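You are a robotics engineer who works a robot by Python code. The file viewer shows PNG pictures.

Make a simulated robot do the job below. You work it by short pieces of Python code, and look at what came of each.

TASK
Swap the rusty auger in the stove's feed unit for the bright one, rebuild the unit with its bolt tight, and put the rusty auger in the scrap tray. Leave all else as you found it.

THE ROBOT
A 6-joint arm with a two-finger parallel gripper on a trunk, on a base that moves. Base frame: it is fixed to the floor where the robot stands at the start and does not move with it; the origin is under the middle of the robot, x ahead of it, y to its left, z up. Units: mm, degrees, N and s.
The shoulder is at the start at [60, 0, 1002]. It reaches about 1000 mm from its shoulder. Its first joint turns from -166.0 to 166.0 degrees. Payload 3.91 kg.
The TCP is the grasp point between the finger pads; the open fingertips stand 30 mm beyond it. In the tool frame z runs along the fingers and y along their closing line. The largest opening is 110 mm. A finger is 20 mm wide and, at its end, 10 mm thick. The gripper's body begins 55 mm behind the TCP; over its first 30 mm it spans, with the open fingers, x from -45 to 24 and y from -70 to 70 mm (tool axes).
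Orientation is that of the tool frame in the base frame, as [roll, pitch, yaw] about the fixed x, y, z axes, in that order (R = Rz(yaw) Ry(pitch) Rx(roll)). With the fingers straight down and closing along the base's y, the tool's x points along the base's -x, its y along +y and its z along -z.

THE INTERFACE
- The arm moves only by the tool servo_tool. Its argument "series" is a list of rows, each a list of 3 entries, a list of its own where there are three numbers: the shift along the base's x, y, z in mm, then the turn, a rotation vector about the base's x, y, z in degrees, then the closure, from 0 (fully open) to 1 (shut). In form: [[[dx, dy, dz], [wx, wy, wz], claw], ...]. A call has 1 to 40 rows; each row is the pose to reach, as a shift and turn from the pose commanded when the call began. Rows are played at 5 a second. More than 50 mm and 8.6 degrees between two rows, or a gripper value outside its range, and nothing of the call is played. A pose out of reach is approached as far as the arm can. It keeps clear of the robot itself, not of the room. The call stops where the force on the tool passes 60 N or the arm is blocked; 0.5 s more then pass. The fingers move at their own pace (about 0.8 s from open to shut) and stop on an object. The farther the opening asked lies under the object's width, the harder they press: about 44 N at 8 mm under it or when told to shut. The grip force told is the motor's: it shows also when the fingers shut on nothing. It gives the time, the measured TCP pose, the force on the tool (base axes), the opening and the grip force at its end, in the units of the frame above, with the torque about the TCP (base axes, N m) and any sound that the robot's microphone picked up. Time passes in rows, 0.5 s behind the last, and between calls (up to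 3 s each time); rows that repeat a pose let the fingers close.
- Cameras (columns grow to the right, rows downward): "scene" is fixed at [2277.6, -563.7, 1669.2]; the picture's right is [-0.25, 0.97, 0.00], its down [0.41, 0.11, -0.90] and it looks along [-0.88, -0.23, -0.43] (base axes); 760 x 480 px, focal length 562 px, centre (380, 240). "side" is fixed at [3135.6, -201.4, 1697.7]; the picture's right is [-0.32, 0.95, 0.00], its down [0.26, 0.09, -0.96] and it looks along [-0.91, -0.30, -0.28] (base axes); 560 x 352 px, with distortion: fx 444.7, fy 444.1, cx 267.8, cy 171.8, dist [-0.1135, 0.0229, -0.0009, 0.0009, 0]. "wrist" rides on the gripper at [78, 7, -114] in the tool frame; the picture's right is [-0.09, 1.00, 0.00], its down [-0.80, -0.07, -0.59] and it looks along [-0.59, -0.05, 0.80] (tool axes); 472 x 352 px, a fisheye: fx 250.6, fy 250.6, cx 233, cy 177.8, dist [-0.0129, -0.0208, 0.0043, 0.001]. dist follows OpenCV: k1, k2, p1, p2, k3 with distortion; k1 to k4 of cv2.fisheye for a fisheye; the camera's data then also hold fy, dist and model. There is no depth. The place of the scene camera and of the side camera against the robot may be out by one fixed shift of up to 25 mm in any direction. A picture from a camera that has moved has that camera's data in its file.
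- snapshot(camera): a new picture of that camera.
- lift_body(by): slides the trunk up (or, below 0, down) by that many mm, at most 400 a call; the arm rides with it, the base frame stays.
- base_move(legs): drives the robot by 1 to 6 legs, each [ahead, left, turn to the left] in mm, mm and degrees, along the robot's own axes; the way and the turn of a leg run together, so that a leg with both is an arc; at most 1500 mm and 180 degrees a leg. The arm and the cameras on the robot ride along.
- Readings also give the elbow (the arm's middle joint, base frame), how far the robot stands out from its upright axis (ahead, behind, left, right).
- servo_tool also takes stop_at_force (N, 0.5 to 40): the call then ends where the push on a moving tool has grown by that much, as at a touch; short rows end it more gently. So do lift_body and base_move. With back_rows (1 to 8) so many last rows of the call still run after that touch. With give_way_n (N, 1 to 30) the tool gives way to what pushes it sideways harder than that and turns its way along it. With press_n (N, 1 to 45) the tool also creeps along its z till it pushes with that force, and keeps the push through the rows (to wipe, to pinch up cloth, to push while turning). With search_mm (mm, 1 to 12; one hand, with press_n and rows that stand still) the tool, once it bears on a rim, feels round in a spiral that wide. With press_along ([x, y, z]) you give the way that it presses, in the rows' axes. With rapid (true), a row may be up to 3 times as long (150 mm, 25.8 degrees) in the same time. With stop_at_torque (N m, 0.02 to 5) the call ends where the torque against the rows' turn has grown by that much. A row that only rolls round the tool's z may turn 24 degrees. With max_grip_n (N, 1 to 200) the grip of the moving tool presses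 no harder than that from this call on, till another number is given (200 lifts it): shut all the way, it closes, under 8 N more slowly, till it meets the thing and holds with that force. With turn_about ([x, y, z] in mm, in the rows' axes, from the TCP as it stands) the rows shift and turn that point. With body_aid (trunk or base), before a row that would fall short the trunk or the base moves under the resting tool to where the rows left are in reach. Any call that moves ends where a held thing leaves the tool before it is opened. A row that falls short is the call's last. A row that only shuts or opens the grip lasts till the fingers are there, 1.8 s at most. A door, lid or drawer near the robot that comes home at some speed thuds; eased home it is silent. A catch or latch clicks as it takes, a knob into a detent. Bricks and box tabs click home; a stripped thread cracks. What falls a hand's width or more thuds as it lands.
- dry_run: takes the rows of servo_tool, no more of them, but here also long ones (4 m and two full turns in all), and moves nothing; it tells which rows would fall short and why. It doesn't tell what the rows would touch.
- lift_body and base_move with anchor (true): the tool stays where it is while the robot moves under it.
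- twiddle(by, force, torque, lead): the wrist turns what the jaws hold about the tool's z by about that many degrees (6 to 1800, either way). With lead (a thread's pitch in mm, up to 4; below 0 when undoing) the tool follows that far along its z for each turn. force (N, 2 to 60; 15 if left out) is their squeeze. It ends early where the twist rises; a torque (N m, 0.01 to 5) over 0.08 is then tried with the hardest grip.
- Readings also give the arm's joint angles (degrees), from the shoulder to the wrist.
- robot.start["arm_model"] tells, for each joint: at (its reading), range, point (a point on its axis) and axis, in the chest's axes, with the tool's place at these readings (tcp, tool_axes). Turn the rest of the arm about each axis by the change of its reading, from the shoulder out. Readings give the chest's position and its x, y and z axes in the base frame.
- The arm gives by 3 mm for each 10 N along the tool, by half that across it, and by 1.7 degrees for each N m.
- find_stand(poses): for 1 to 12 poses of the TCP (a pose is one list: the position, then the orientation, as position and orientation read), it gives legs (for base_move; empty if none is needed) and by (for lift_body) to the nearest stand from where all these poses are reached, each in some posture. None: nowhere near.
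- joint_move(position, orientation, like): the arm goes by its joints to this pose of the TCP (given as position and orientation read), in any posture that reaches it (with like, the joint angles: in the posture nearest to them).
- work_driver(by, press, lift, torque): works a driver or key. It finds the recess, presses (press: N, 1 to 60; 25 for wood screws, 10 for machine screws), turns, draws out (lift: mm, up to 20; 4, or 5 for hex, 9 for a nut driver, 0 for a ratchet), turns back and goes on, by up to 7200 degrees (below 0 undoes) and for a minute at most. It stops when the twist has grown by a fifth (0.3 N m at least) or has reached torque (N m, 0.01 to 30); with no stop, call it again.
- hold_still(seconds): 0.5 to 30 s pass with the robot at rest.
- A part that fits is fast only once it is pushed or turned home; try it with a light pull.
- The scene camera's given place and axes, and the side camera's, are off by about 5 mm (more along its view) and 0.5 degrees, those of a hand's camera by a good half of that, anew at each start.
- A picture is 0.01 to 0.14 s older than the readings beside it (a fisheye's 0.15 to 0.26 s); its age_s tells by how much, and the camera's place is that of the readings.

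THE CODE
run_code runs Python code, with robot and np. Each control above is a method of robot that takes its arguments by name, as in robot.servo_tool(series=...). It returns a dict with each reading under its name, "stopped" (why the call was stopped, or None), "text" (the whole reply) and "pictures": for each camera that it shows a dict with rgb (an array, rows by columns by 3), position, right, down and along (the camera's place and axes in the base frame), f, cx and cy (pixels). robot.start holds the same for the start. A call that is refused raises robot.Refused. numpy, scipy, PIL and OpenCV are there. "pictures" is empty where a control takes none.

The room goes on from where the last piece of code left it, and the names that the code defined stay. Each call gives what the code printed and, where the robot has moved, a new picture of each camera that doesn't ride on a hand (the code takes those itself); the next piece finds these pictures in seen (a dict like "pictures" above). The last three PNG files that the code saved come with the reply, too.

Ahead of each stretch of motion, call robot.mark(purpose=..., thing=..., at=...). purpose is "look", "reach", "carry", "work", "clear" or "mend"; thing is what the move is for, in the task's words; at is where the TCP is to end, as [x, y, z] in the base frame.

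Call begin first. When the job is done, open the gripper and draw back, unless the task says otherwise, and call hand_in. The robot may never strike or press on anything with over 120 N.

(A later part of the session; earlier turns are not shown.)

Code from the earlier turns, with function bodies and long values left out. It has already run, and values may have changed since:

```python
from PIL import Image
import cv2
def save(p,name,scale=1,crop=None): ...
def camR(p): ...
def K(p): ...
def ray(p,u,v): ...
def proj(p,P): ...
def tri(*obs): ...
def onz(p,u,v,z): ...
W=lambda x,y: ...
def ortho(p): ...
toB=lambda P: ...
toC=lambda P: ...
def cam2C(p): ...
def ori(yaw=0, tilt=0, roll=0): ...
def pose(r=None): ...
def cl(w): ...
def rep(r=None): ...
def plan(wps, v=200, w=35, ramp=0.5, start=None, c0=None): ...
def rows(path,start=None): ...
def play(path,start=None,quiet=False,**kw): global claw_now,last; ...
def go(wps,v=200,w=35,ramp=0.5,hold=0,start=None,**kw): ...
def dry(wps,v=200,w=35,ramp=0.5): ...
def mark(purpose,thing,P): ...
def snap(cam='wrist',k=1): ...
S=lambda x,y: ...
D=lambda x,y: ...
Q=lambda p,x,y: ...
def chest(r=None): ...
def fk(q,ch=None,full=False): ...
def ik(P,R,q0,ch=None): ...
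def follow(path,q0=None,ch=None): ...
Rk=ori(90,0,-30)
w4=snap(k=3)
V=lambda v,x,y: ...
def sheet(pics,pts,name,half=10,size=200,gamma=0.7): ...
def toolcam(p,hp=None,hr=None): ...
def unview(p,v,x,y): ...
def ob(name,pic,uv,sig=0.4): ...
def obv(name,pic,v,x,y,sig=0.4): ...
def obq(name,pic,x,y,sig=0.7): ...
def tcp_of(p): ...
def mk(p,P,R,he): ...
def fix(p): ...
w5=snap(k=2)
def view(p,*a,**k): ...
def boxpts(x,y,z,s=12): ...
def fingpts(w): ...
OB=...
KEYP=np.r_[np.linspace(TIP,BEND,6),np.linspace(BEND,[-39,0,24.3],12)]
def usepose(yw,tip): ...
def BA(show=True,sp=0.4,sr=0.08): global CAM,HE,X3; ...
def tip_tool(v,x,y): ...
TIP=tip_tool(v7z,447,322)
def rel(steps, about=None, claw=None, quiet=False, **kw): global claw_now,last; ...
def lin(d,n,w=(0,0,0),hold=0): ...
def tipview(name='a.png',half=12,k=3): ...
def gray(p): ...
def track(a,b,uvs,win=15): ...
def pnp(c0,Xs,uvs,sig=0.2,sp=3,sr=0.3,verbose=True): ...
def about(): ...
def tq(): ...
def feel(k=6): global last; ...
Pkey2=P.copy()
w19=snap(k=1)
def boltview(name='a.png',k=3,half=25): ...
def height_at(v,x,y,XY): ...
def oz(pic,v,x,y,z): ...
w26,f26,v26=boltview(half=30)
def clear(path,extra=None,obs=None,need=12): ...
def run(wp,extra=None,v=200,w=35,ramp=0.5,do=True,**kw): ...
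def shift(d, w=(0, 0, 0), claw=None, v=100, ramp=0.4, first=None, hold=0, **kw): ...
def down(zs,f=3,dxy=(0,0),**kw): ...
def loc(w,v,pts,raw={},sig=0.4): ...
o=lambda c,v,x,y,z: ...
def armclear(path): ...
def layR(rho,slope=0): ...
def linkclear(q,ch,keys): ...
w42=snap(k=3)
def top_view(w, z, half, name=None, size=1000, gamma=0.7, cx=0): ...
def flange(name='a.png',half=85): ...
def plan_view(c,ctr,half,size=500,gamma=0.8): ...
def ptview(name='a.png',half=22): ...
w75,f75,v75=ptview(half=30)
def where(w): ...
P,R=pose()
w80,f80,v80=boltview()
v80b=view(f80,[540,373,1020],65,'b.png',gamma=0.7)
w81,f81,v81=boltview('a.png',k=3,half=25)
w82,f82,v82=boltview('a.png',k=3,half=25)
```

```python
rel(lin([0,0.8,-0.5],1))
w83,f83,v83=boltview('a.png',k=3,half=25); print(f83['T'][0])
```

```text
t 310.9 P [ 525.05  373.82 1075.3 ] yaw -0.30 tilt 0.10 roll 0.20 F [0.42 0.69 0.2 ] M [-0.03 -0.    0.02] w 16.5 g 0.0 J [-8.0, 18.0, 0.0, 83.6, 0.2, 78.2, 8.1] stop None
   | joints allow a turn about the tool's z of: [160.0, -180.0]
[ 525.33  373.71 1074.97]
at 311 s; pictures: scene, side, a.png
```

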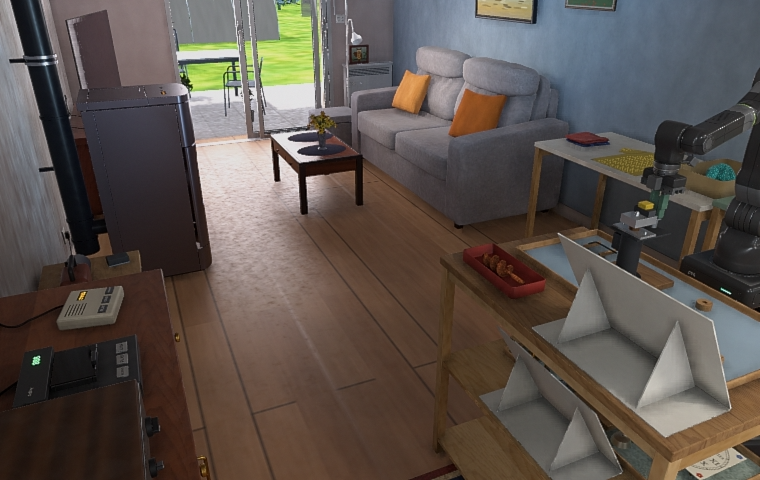

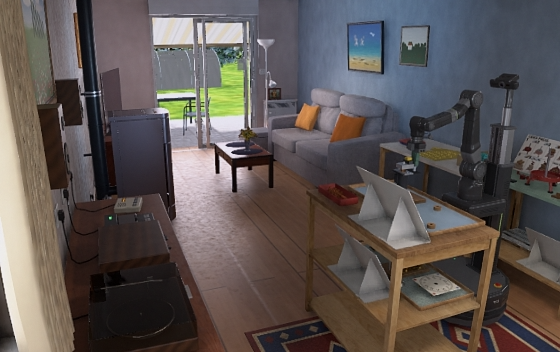

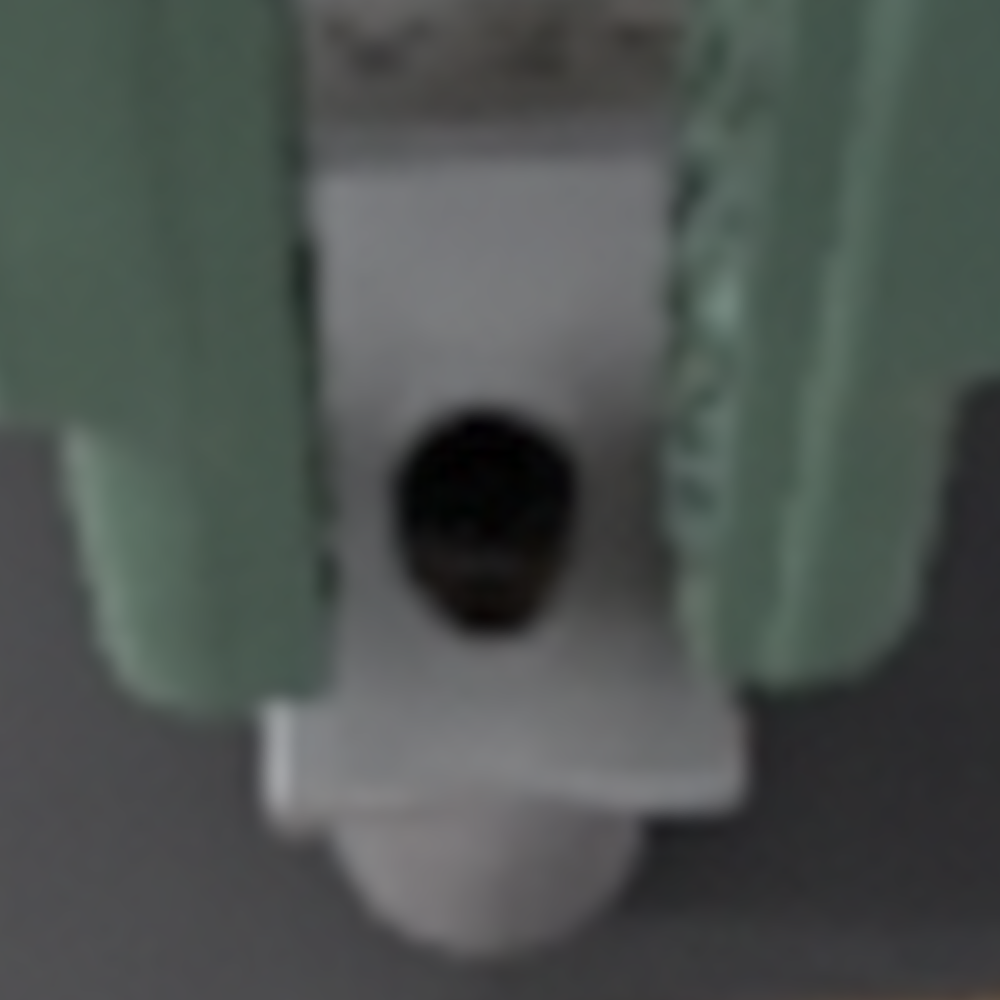

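```python
last=robot.twiddle(by=900,force=15,lead=0.8); rep()
claw_now=cl(last['grip_width'])
w84,f84,v84=boltview('a.png',k=3,half=25); print(f84['T'][0])
```

```text
t 349.5 P [ 525.36  374.85 1074.3 ] yaw -1.20 tilt 0.50 roll 0.40 F [ 0.55 -1.08  0.3 ] M [-0.05  0.02  0.02] w 16.5 g 0.2 J [-8.0, 17.8, 0.0, 83.9, 0.3, 77.6, 8.9] stop None
   | mean force: [-0.18, -0.41, 0.06]
   | fingers rolled: 900.0
   | strokes: 7
[ 524.54  373.84 1073.89]
at 350 s; pictures: scene, side, a.png
```

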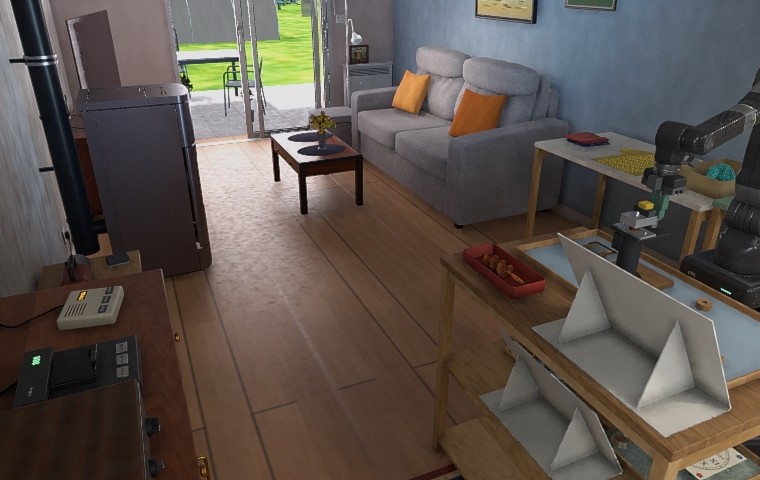

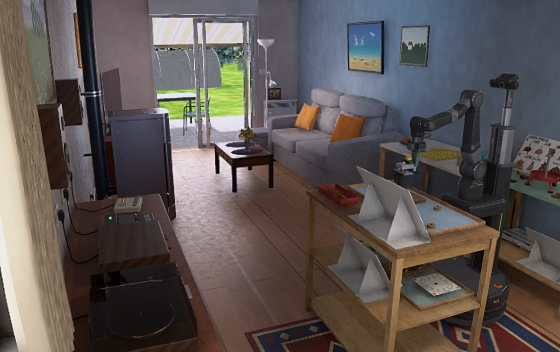

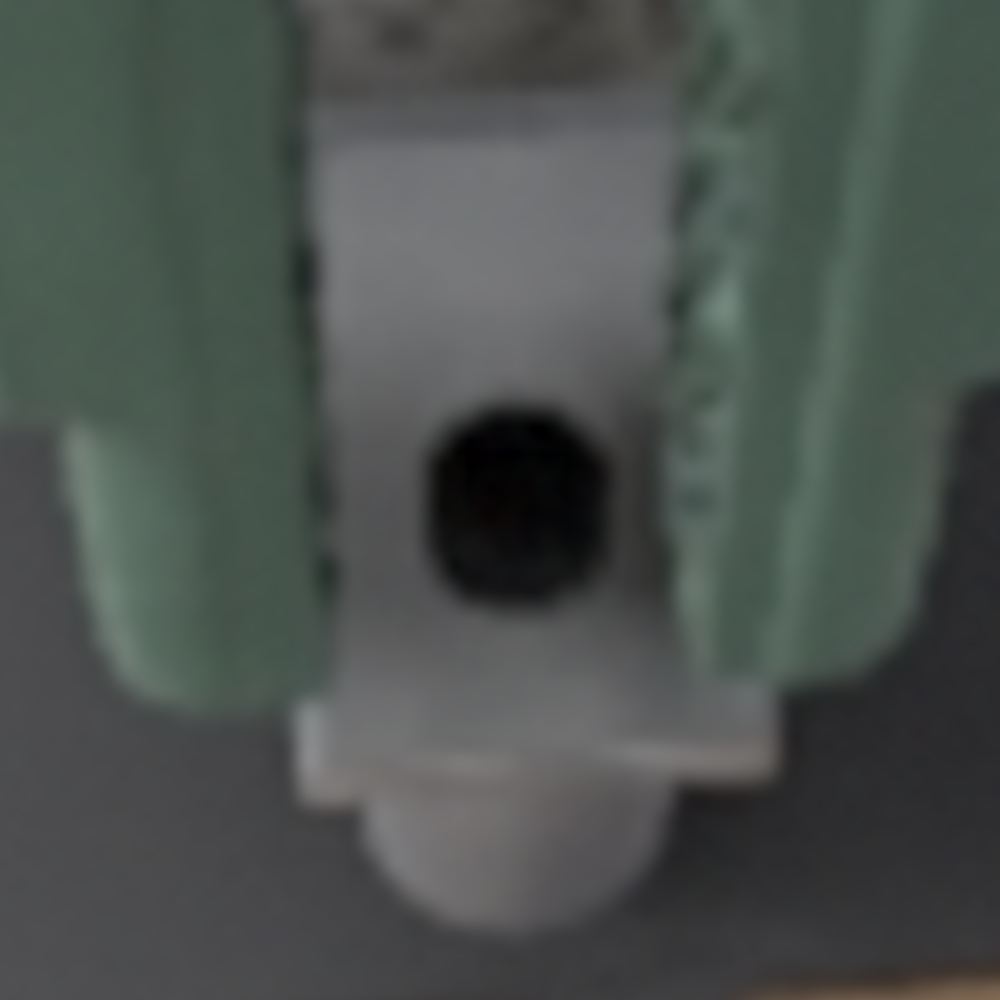

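```python
last=robot.twiddle(by=1500,force=15,lead=0.8); rep()
claw_now=cl(last['grip_width'])
w85,f85,v85=boltview('a.png',k=3,half=25); print(f85['T'][0])
```

```text
t 398.2 P [ 523.93  374.83 1071.3 ] yaw -15.09 tilt 0.90 roll 0.50 F [ 0.69  0.22 -0.1 ] M [ 0.03  0.03 -0.02] w 16.1 g 0.1 J [-8.2, 17.7, 0.0, 84.6, 0.1, 76.7, 23.1] stop it turns too hard, or the strokes slip, at about 0.17 N m
   | mean force: [-0.52, 0.38, 0.3]
   | fingers rolled: 899.0
   | strokes: 9
   | stopped: it turns too hard, or the strokes slip, at about 0.17 N m
[ 523.9   374.66 1071.31]
at 398 s; pictures: scene, side, a.png
```

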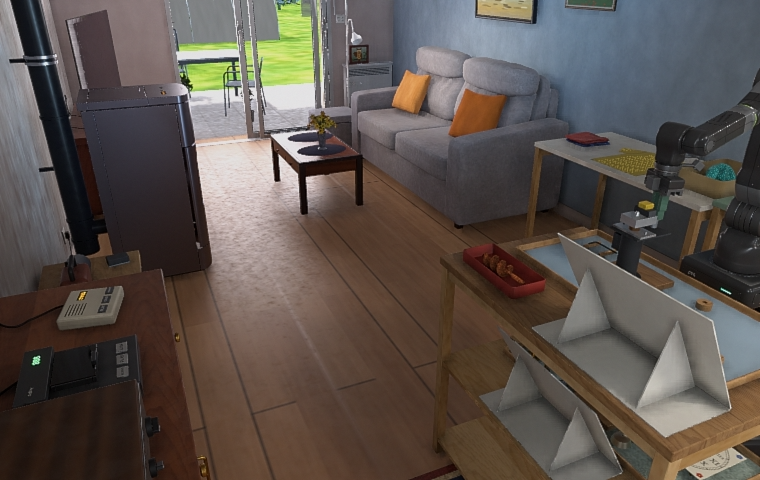

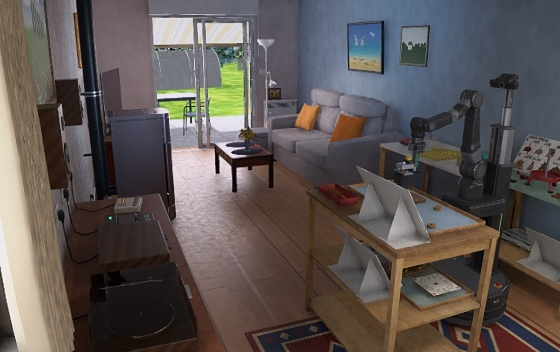

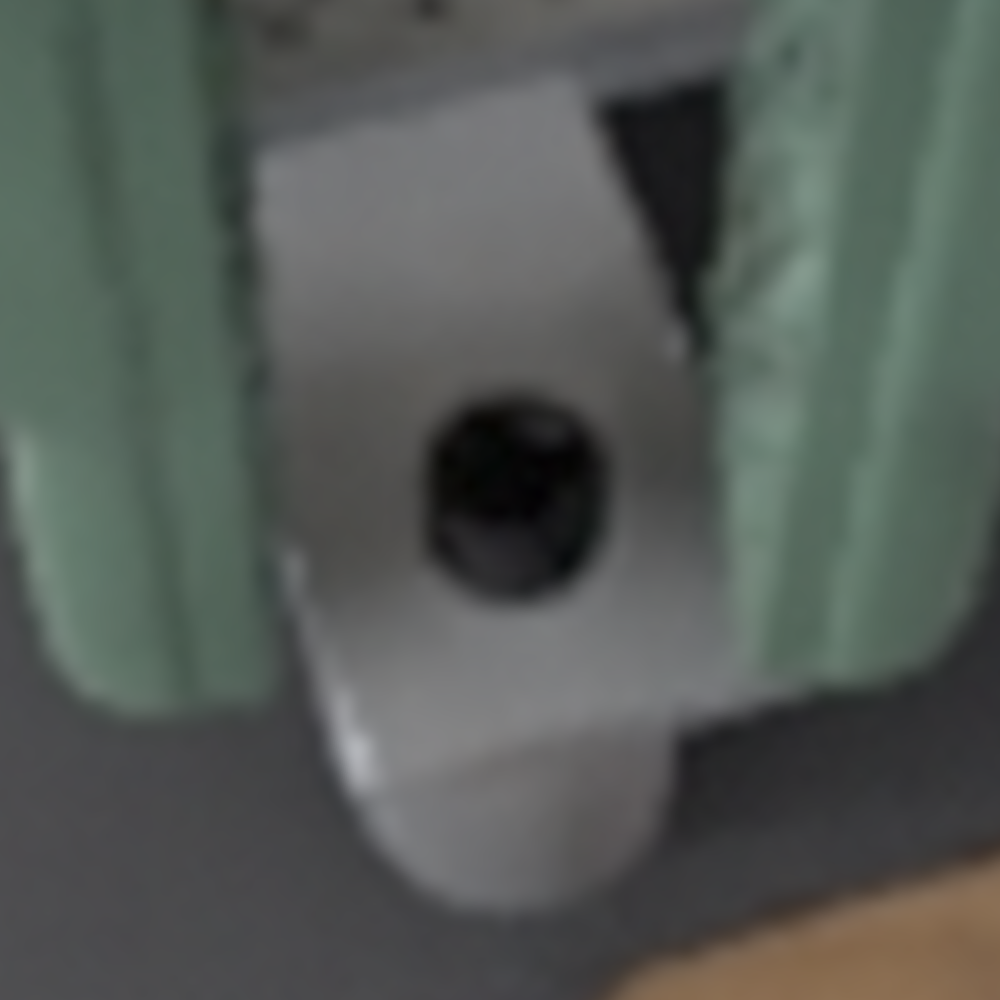

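```python
r=robot.snapshot(camera='wrist'); print(r['text'])
cands=[]
for k,v in list(globals().items()):
    if isinstance(v,dict) and 'rgb' in v and 'along' in v and 'position' in v and v['rgb'].shape[1]==472:
        d=np.array([850,680,950])-np.array(v['position']); dist=np.linalg.norm(d)
        ang=np.degrees(np.arccos(d@np.array(v['along'])/dist))
        cands.append((round(ang),round(dist),k))
print(sorted(cands)[:25])
import os; print(sorted(os.listdir('.'))[:100])
```

```text
taken
[(9, 383, 'f26'), (9, 383, 'f28'), (9, 383, 'w26'), (9, 383, 'w27'), (9, 383, 'w28'), (9, 384, 'f27'), (19, 793, 'w1c'), (23, 548, 'f43'), (23, 548, 'f44'), (23, 548, 'w44'), (24, 548, 'w43'), (25, 742, 'w0c'), (26, 504, 'w48'), (26, 505, 'f48'), (26, 506, 'c'), (29, 485, 'w51'), (29, 486, 'f51'), (29, 558, 'f42'), (29, 558, 'w42'), (31, 475, 'w50'), (31, 476, 'f50'), (31, 476, 'w49'), (31, 477, 'f49'), (31, 501, 'c58'), (32, 500, 'w58')]
['.link', '.mark', '.new', '.shown', 'a.png', 'b.png', 'c.png', 'd0.png', 'now.json', 'pics', 'printed.txt', 's0.png', 'w0.png', 'w1.png', 'w15.png', 'w2.png', 'w20.png', 'w22.png', 'w25.png', 'w29.png', 'w3.png', 'w36.png', 'w4.png', 'w42.png', 'w7.png']
at 398 s; pictures: none, as the robot has not moved
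```

```python
_=view(f26,[860,680,950],260,'b.png',size=1400,up=[0,0,1])
```

```text
at 398 s; pictures: b.png
```

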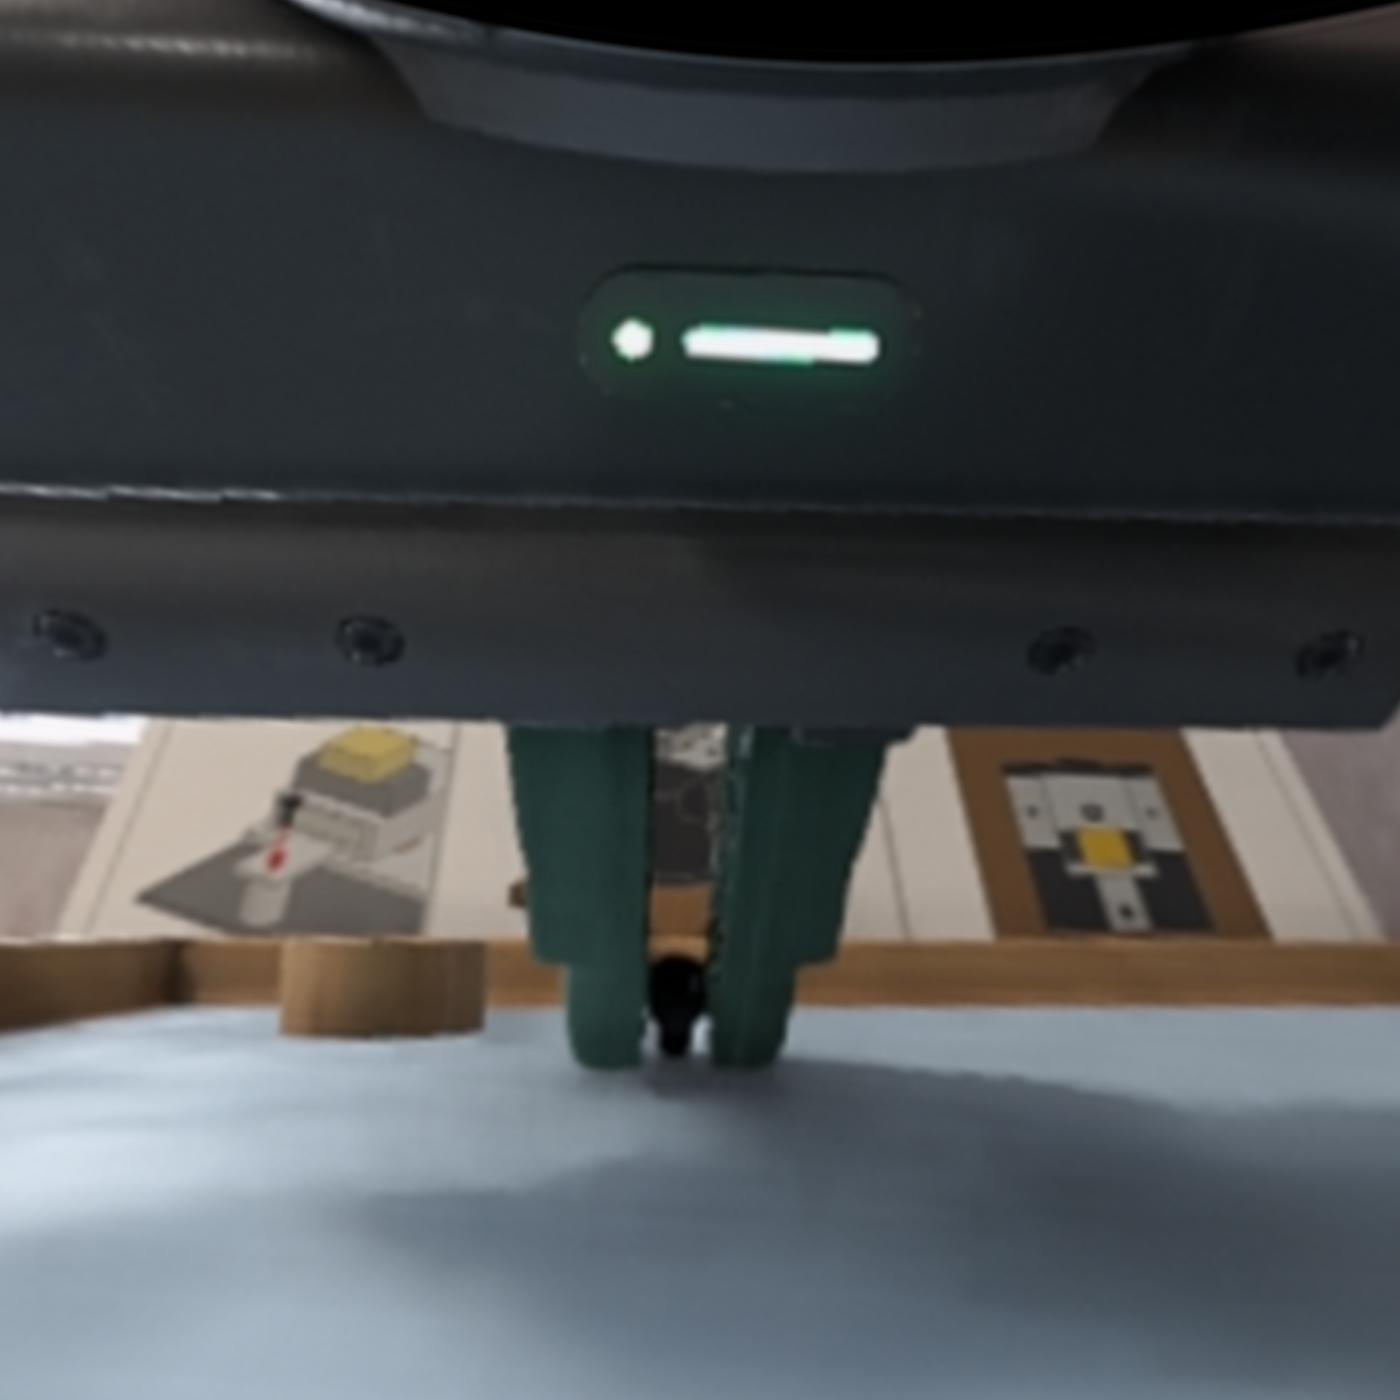

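```python
names=[k for a,d,k in sorted(cands) if k.startswith('w')]
print(names)
import re
names=sorted([n for n in names if re.fullmatch(r'w\d+c?',n)],key=lambda s:int(re.findall(r'\d+',s)[0]))
from PIL import ImageDraw
W=10; H=(len(names)+W-1)//W
sheet=Image.new('RGB',(W*188,H*140))
for i,n in enumerate(names):
    im=Image.fromarray(np.clip(globals()[n]['rgb'],0,255).astype(np.uint8)).resize((188,140)); ImageDraw.Draw(im).text((2,2),n,fill=(255,255,0))
    sheet.paste(im,((i%W)*188,(i//W)*140))
sheet.save('b.png')
```

```text
['w26', 'w27', 'w28', 'w1c', 'w44', 'w43', 'w0c', 'w48', 'w51', 'w42', 'w50', 'w49', 'w58', 'w52', 'w78', 'w79', 'w76', 'w77', 'w75', 'w29', 'w4', 'w2c', 'w39', 'w17', 'w59', 'w33', 'w65', 'w18', 'w19', 'w5', 'w6', 'w45', 'w53', 'w32', 'w36', 'w80', 'w81', 'w82', 'w83', 'w84', 'w60', 'w31', 'w69', 'w70', 'w30', 'w66', 'w54', 'w55', 'w38', 'w67', 'w68', 'w3', 'w56', 'w37', 'w61', 'w62', 'w25', 'w85', 'w41', 'w57', 'w40', 'w1', 'w71', 'w74', 'w46', 'w0', 'w22', 'w24', 'w72', 'w73', 'w23', 'w20', 'w21', 'w47', 'w63', 'w64', 'w34', 'w35', 'w2', 'w12', 'w16', 'w15', 'w11', 'w14', 'w7', 'w10', 'w9', 'w', 'w8', 'w8b', 'w13']
at 398 s; pictures: b.png
```

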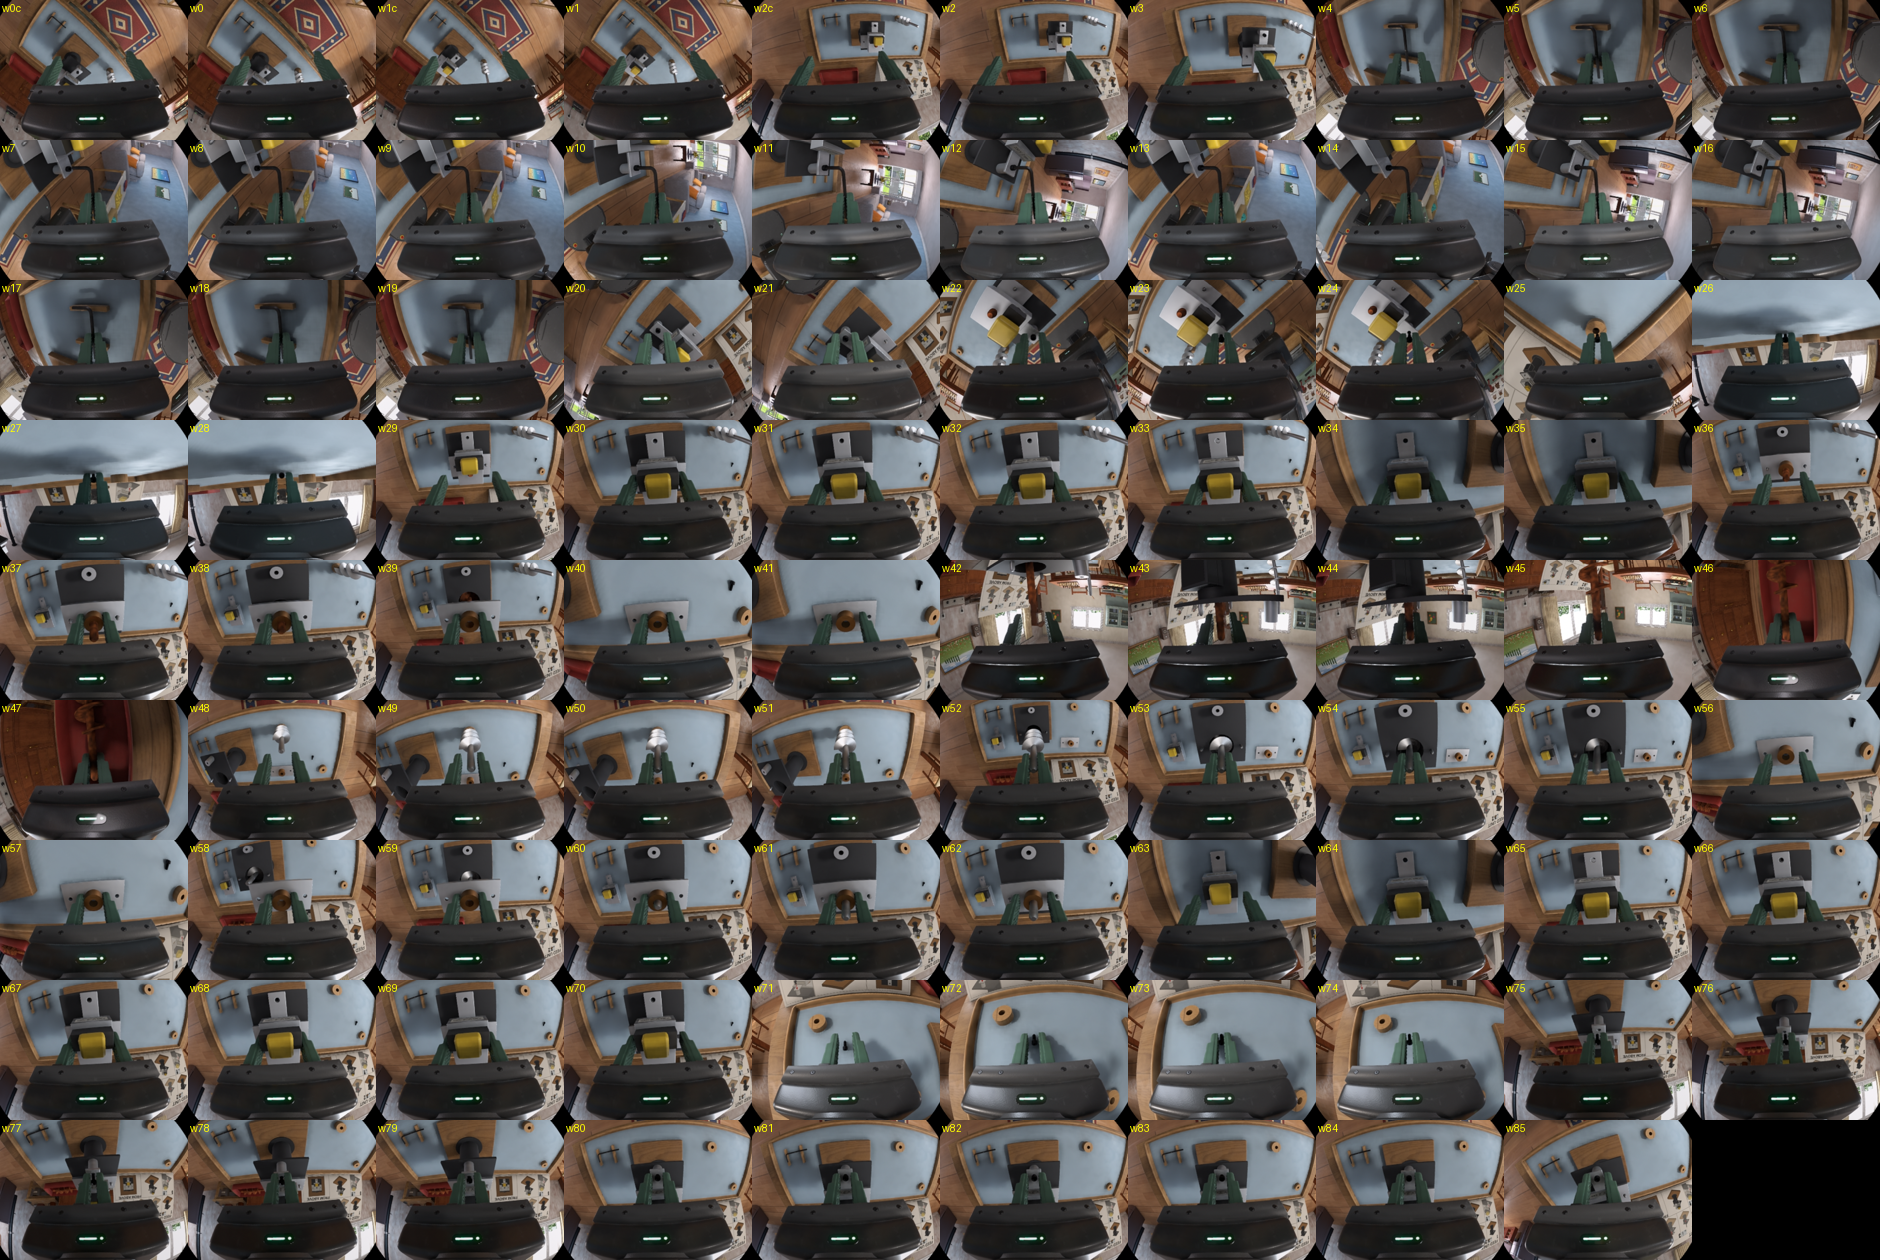

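```python
_=view(fix(w75),[860,660,960],250,'a.png',size=1200,up=[0,0,1]); _=view(fix(w42),[860,660,960],250,'b.png',size=1200,up=[0,0,1]); _=view(fix(w80),[860,720,960],200,'c.png',size=1200,up=[0,0,1])
```

```text
at 398 s; pictures: a.png, b.png, c.png
```

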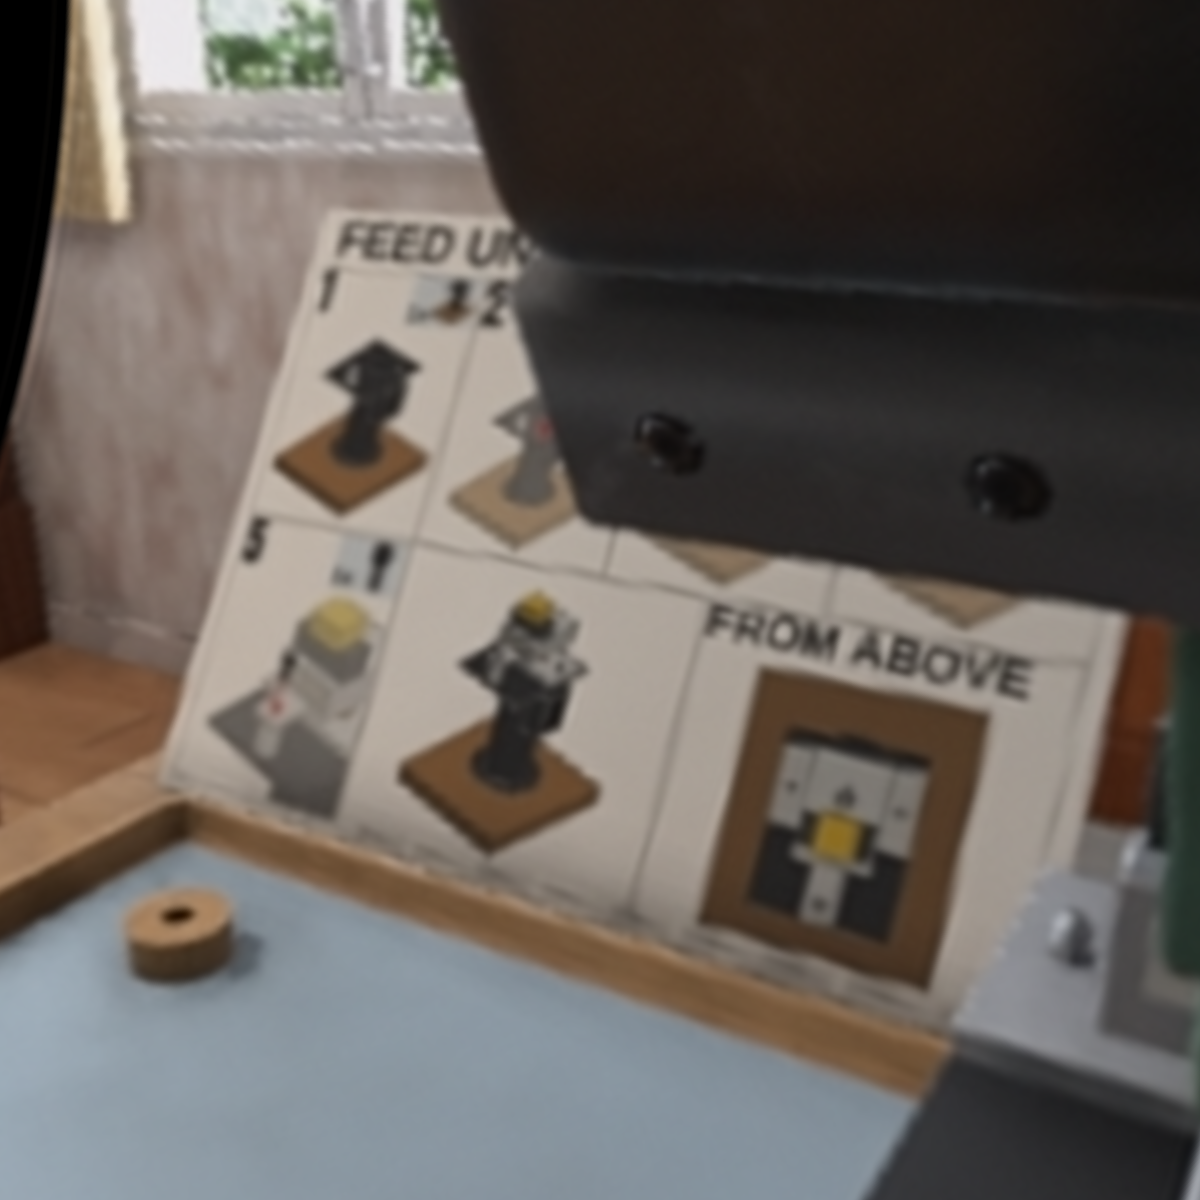

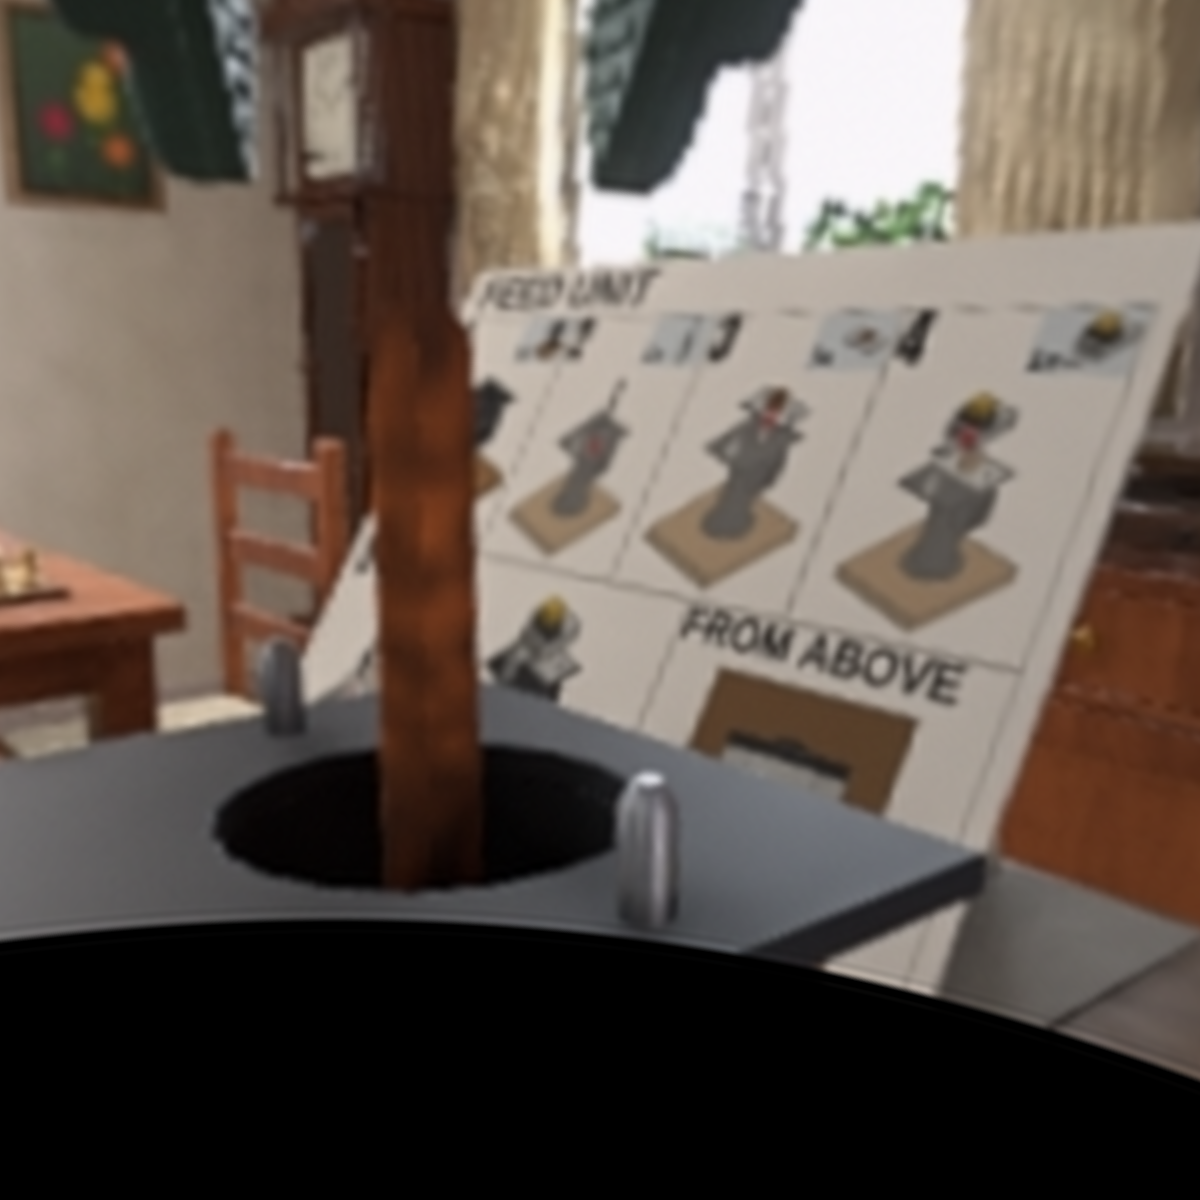

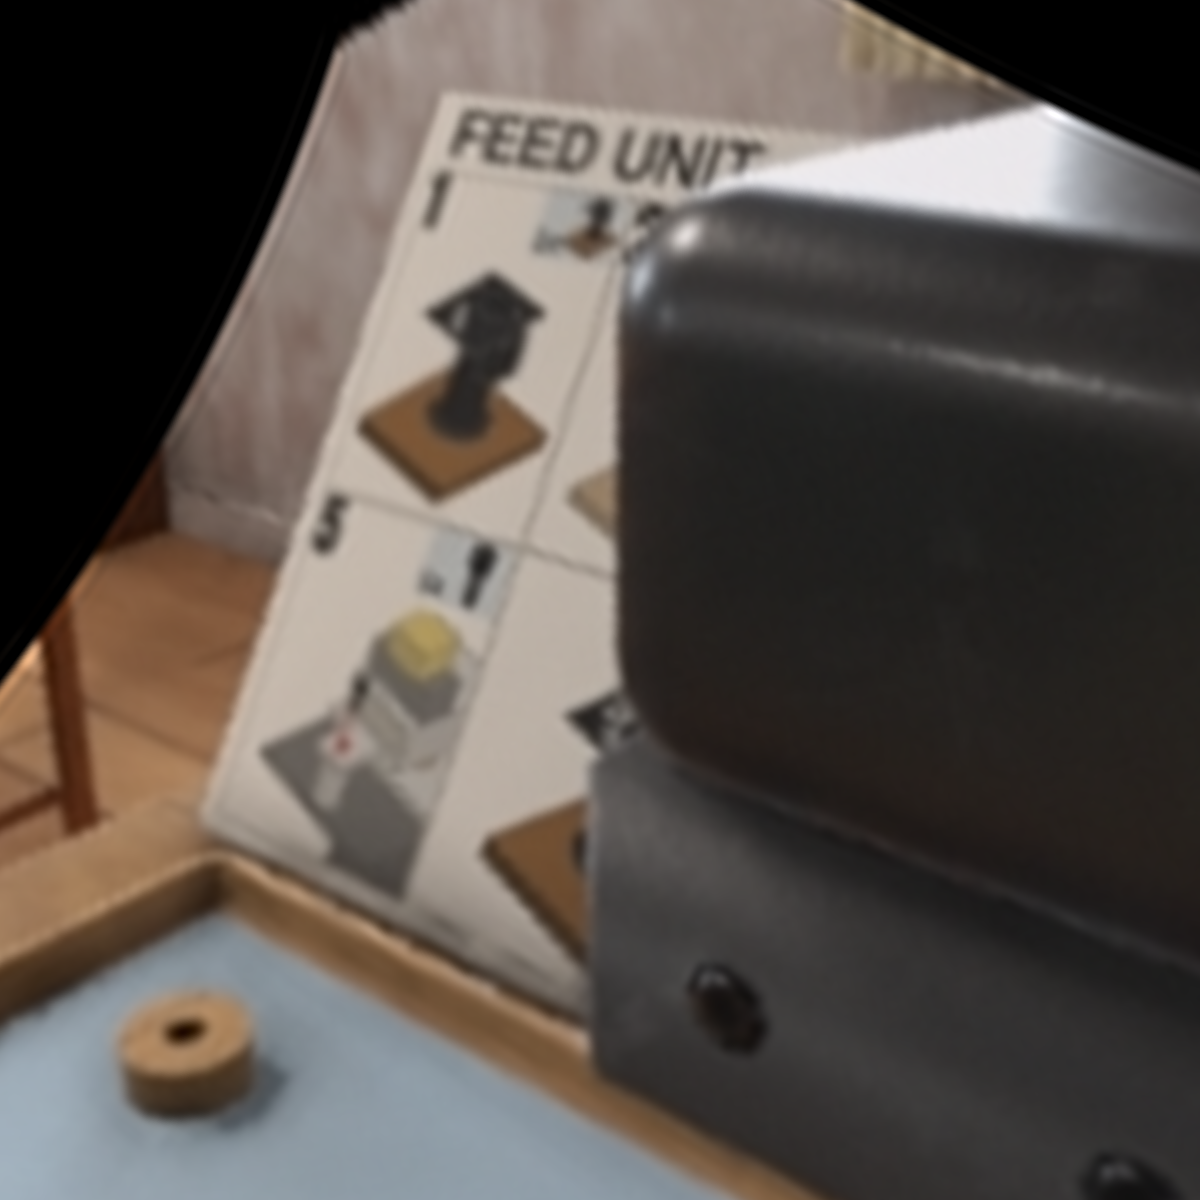

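```python
print(OB); print(Pkey2, TIP); print(np.array(KEYP).round(1)[[0,-1]], len(KEYP))
for n in ['w4','w5','w6','w17','w18','w19']:
    f=fix(globals()[n]); P,R=f['T']; print(n,P,(R*Rk.inv()).as_rotvec(degrees=True))
for n in ['w7','w8','w9','w10','w11','w12','w13','w14','w15','w16']:
    f=fix(globals()[n]); P,R=f['T']; print(n,P+R.apply(TIP),(R*ori(90,0,60).inv()).as_euler('xyz',degrees=True))
```

```text
{'flange': ((511, 637), (320, 425), (1000, 1022)), 'tube': ((565, 635), (305, 410), (860, 1000)), 'bolt': ((512, 552), (360, 386), (1010, 1041)), 'board': ((490, 677), (287, 462), (840, 865)), 'table': ((380, 1050), (0, 930), (700, 845)), 'card': ((800, 1000), (460, 900), (840, 1125)), 'ring': ((678, 722), (730, 776), (840, 862)), 'rim': ((385, 410), (60, 830), (840, 865)), 'motor': ((556, 595), (343, 404), (1060, 1096)), 'scrap': ((840, 968), (55, 323), (840, 893)), 'rim2': ((760, 778), (70, 830), (840, 866)), 'stand': ((490, 533), (550, 594), (846, 862)), 'shaft': ((590, 608), (364, 382), (1010, 1072)), 'gear': ((550, 629), (345, 401), (1020, 1061))}
[487.71 203.67 881.  ] [ 51.51 -28.05  40.5 ]
[[ 52.  -28.   40.5]
 [-39.    0.   24.3]] 18
w4 [468.77 199.22 904.01] [-0.21  0.14 -0.13]
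w5 [486.78 201.57 881.53] [ 0.15 -0.25 -0.07]
w6 [487.56 200.71 880.54] [ 0.12 -0.28 -0.1 ]
w17 [486.91 198.56 888.49] [-0.06  0.05  0.08]
w18 [487.15 203.94 880.95] [-0.13 -0.04  0.07]
w19 [486.88 204.08 880.94] [-0.07  0.08  0.07]
w7 [ 524.66  374.72 1055.67] [ 0.09  0.09 74.88]
w8 [ 523.76  372.93 1048.98] [ 0.08  0.08 74.91]
w9 [ 522.72  373.28 1045.5 ] [-0.42  0.29 75.05]
w10 [ 523.58  371.83 1041.85] [-0.13  0.14 94.74]
w11 [ 523.88  371.52 1042.92] [ -0.33   0.49 108.77]
w12 [ 523.84  372.04 1041.25] [ -0.55   0.48 130.16]
w13 [ 522.53  372.49 1042.05] [-0.05  0.3  72.06]
w14 [ 522.81  373.26 1041.81] [ 0.2   0.38 66.04]
w15 [ 522.89  372.57 1040.88] [ -0.44   0.57 125.88]
w16 [ 524.26  373.82 1054.33] [  0.22   0.17 125.96]
at 398 s; pictures: none, as the robot has not moved
```

```python
claw_now=cl(21.5)
P,R=pose(); zk=Rk.apply([0,0,1]); print(zk)
Pg=np.array([487.3,203.8,880.8]); Ppre=Pg-30*zk
wp=[(P+[-2,0,22],ori(-12),cl(21.5),90),([480,325,1110],ori(25,0,-5),cl(18)),([450,225,1030],ori(70,0,-22),cl(14)),(Pg-75*zk,Rk,cl(14)),(Ppre,Rk,cl(14),80)]
path=run(wp,do=False); armclear(path)
```

```text
[ 0.5  -0.   -0.87]
22 rows; clearance (body,fingers,held): {'flange': [(89, 15), (22, 0)], 'bolt': [(88, 0), (3, 0)], 'table': [(79, 21), (27, 21)], 'motor': [(34, 0), (14, 0)], 'gear': [(69, 0), (9, 0)]}
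J min [  -8.    6.    0.   83.   -8.   21. -141.    0.] max [ 23.  23.   0. 112.  33.  81.  23.   0.]
arm links: {}
at 398 s; pictures: scene, side
```

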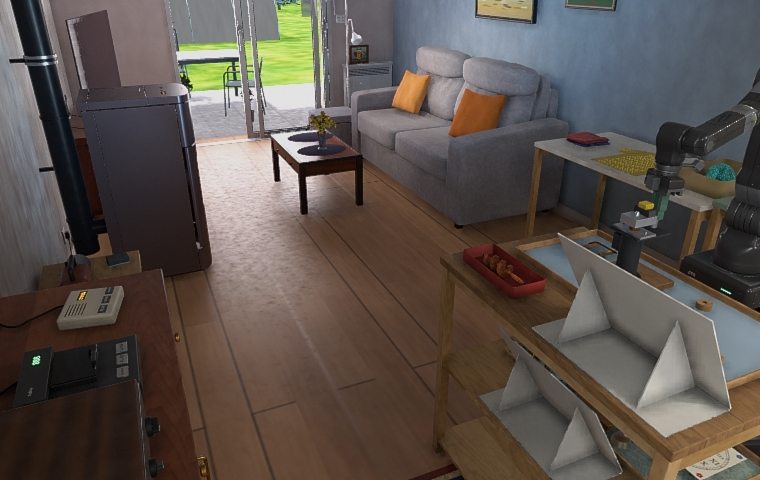

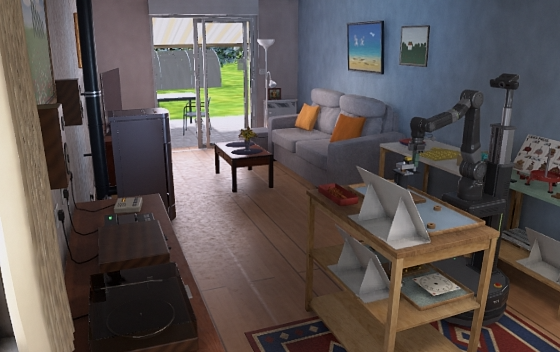

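```python
wp[0]=(P+[-2,0,24],ori(-12),cl(21.5),60)
path=plan(wp); print([ (p-P).round(1).tolist() for p,_,_ in path[:4]])
mark('reach','hex key',Pg)
path=run(wp,max_grip_n=200)
w86=snap(k=3); f86=fix(w86); print(f86['T'][0])
v86=view(f86,[499.4,200,860.5],60,None,up=[0,0,1],gamma=0.7)
f18_=fix(w19)
im=v86['rgb'].copy()
for X in [[499.4,y,860.5] for y in range(152,244,10)]:
    u=proj(v86,np.array([X]))[0]; cv2.circle(im,(int(u[0]),int(u[1])),3,(255,0,0),-1)
Image.fromarray(im).save('a.png')
```

```text
[[-0.2, -0.0, 2.5], [-0.8, -0.0, 9.3], [-3.0, -1.8, 18.5], [-7.8, -7.0, 25.1]]
23 rows; clearance (body,fingers,held): {'flange': [(89, 16), (21, 0)], 'bolt': [(87, 0), (2, 0)], 'table': [(79, 22), (27, 22)], 'motor': [(33, 0), (14, 0)], 'gear': [(68, 0), (8, 0)]}
J min [  -8.    6.    0.   83.   -8.   21. -141.    0.] max [ 23.  23.   0. 112.  33.  81.  23.   0.]
t 403.3 P [471.58 202.19 906.9 ] yaw 90.00 tilt -0.00 roll -30.00 F [ 1.14 -0.65  0.5 ] M [-0.02 -0.03 -0.01] w 15.2 g 0.1 J [22.5, 22.8, 0.0, 110.4, 31.6, 21.7, -139.6] stop None
   | joints allow a turn about the tool's z of: [310.0, -30.0]
[471.49 202.55 907.37]
at 403 s; pictures: scene, side, a.png
```

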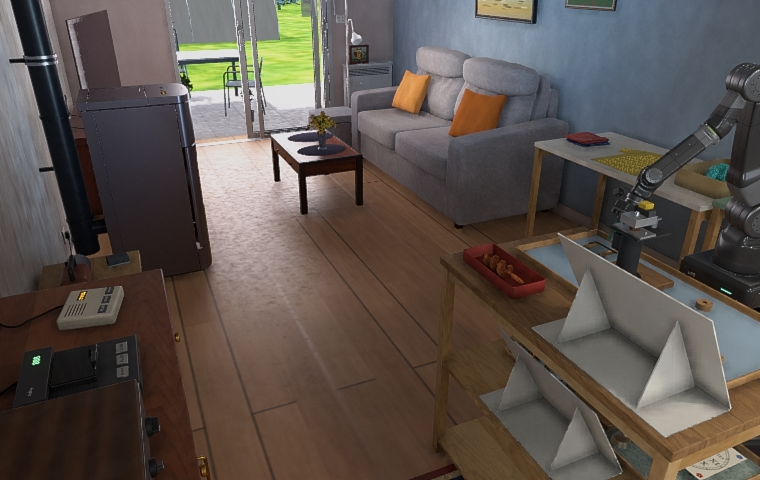

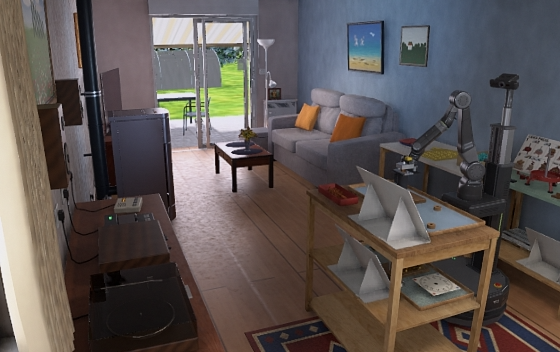

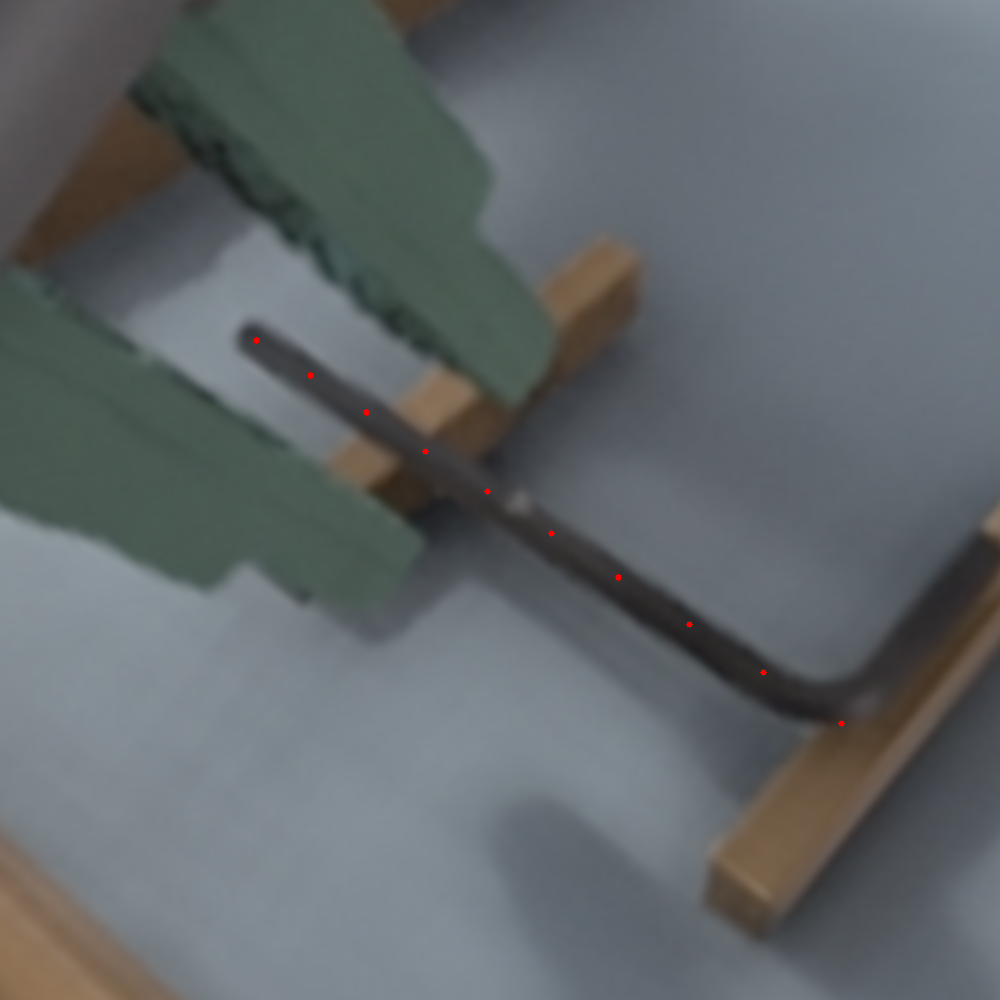

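```python
ims=[]
for w in [w4,w86,w5,w19]:
    f=fix(w); v=view(f,[508,175,860.5],50,None,size=800,up=[0,1,0.0],gamma=0.7); im=v['rgb'].copy()
    for X in [[499.4,y,860.5] for y in range(152,244,10)]+[[x,152,860.5] for x in (510,520,532)]:
        u=proj(v,np.array([X]))[0]; cv2.circle(im,(int(u[0]),int(u[1])),3,(255,0,0),-1)
    ims.append(im)
Image.fromarray(np.vstack([np.hstack(ims[:2]),np.hstack(ims[2:])])).save('a.png')
```

```text
at 403 s; pictures: a.png
```

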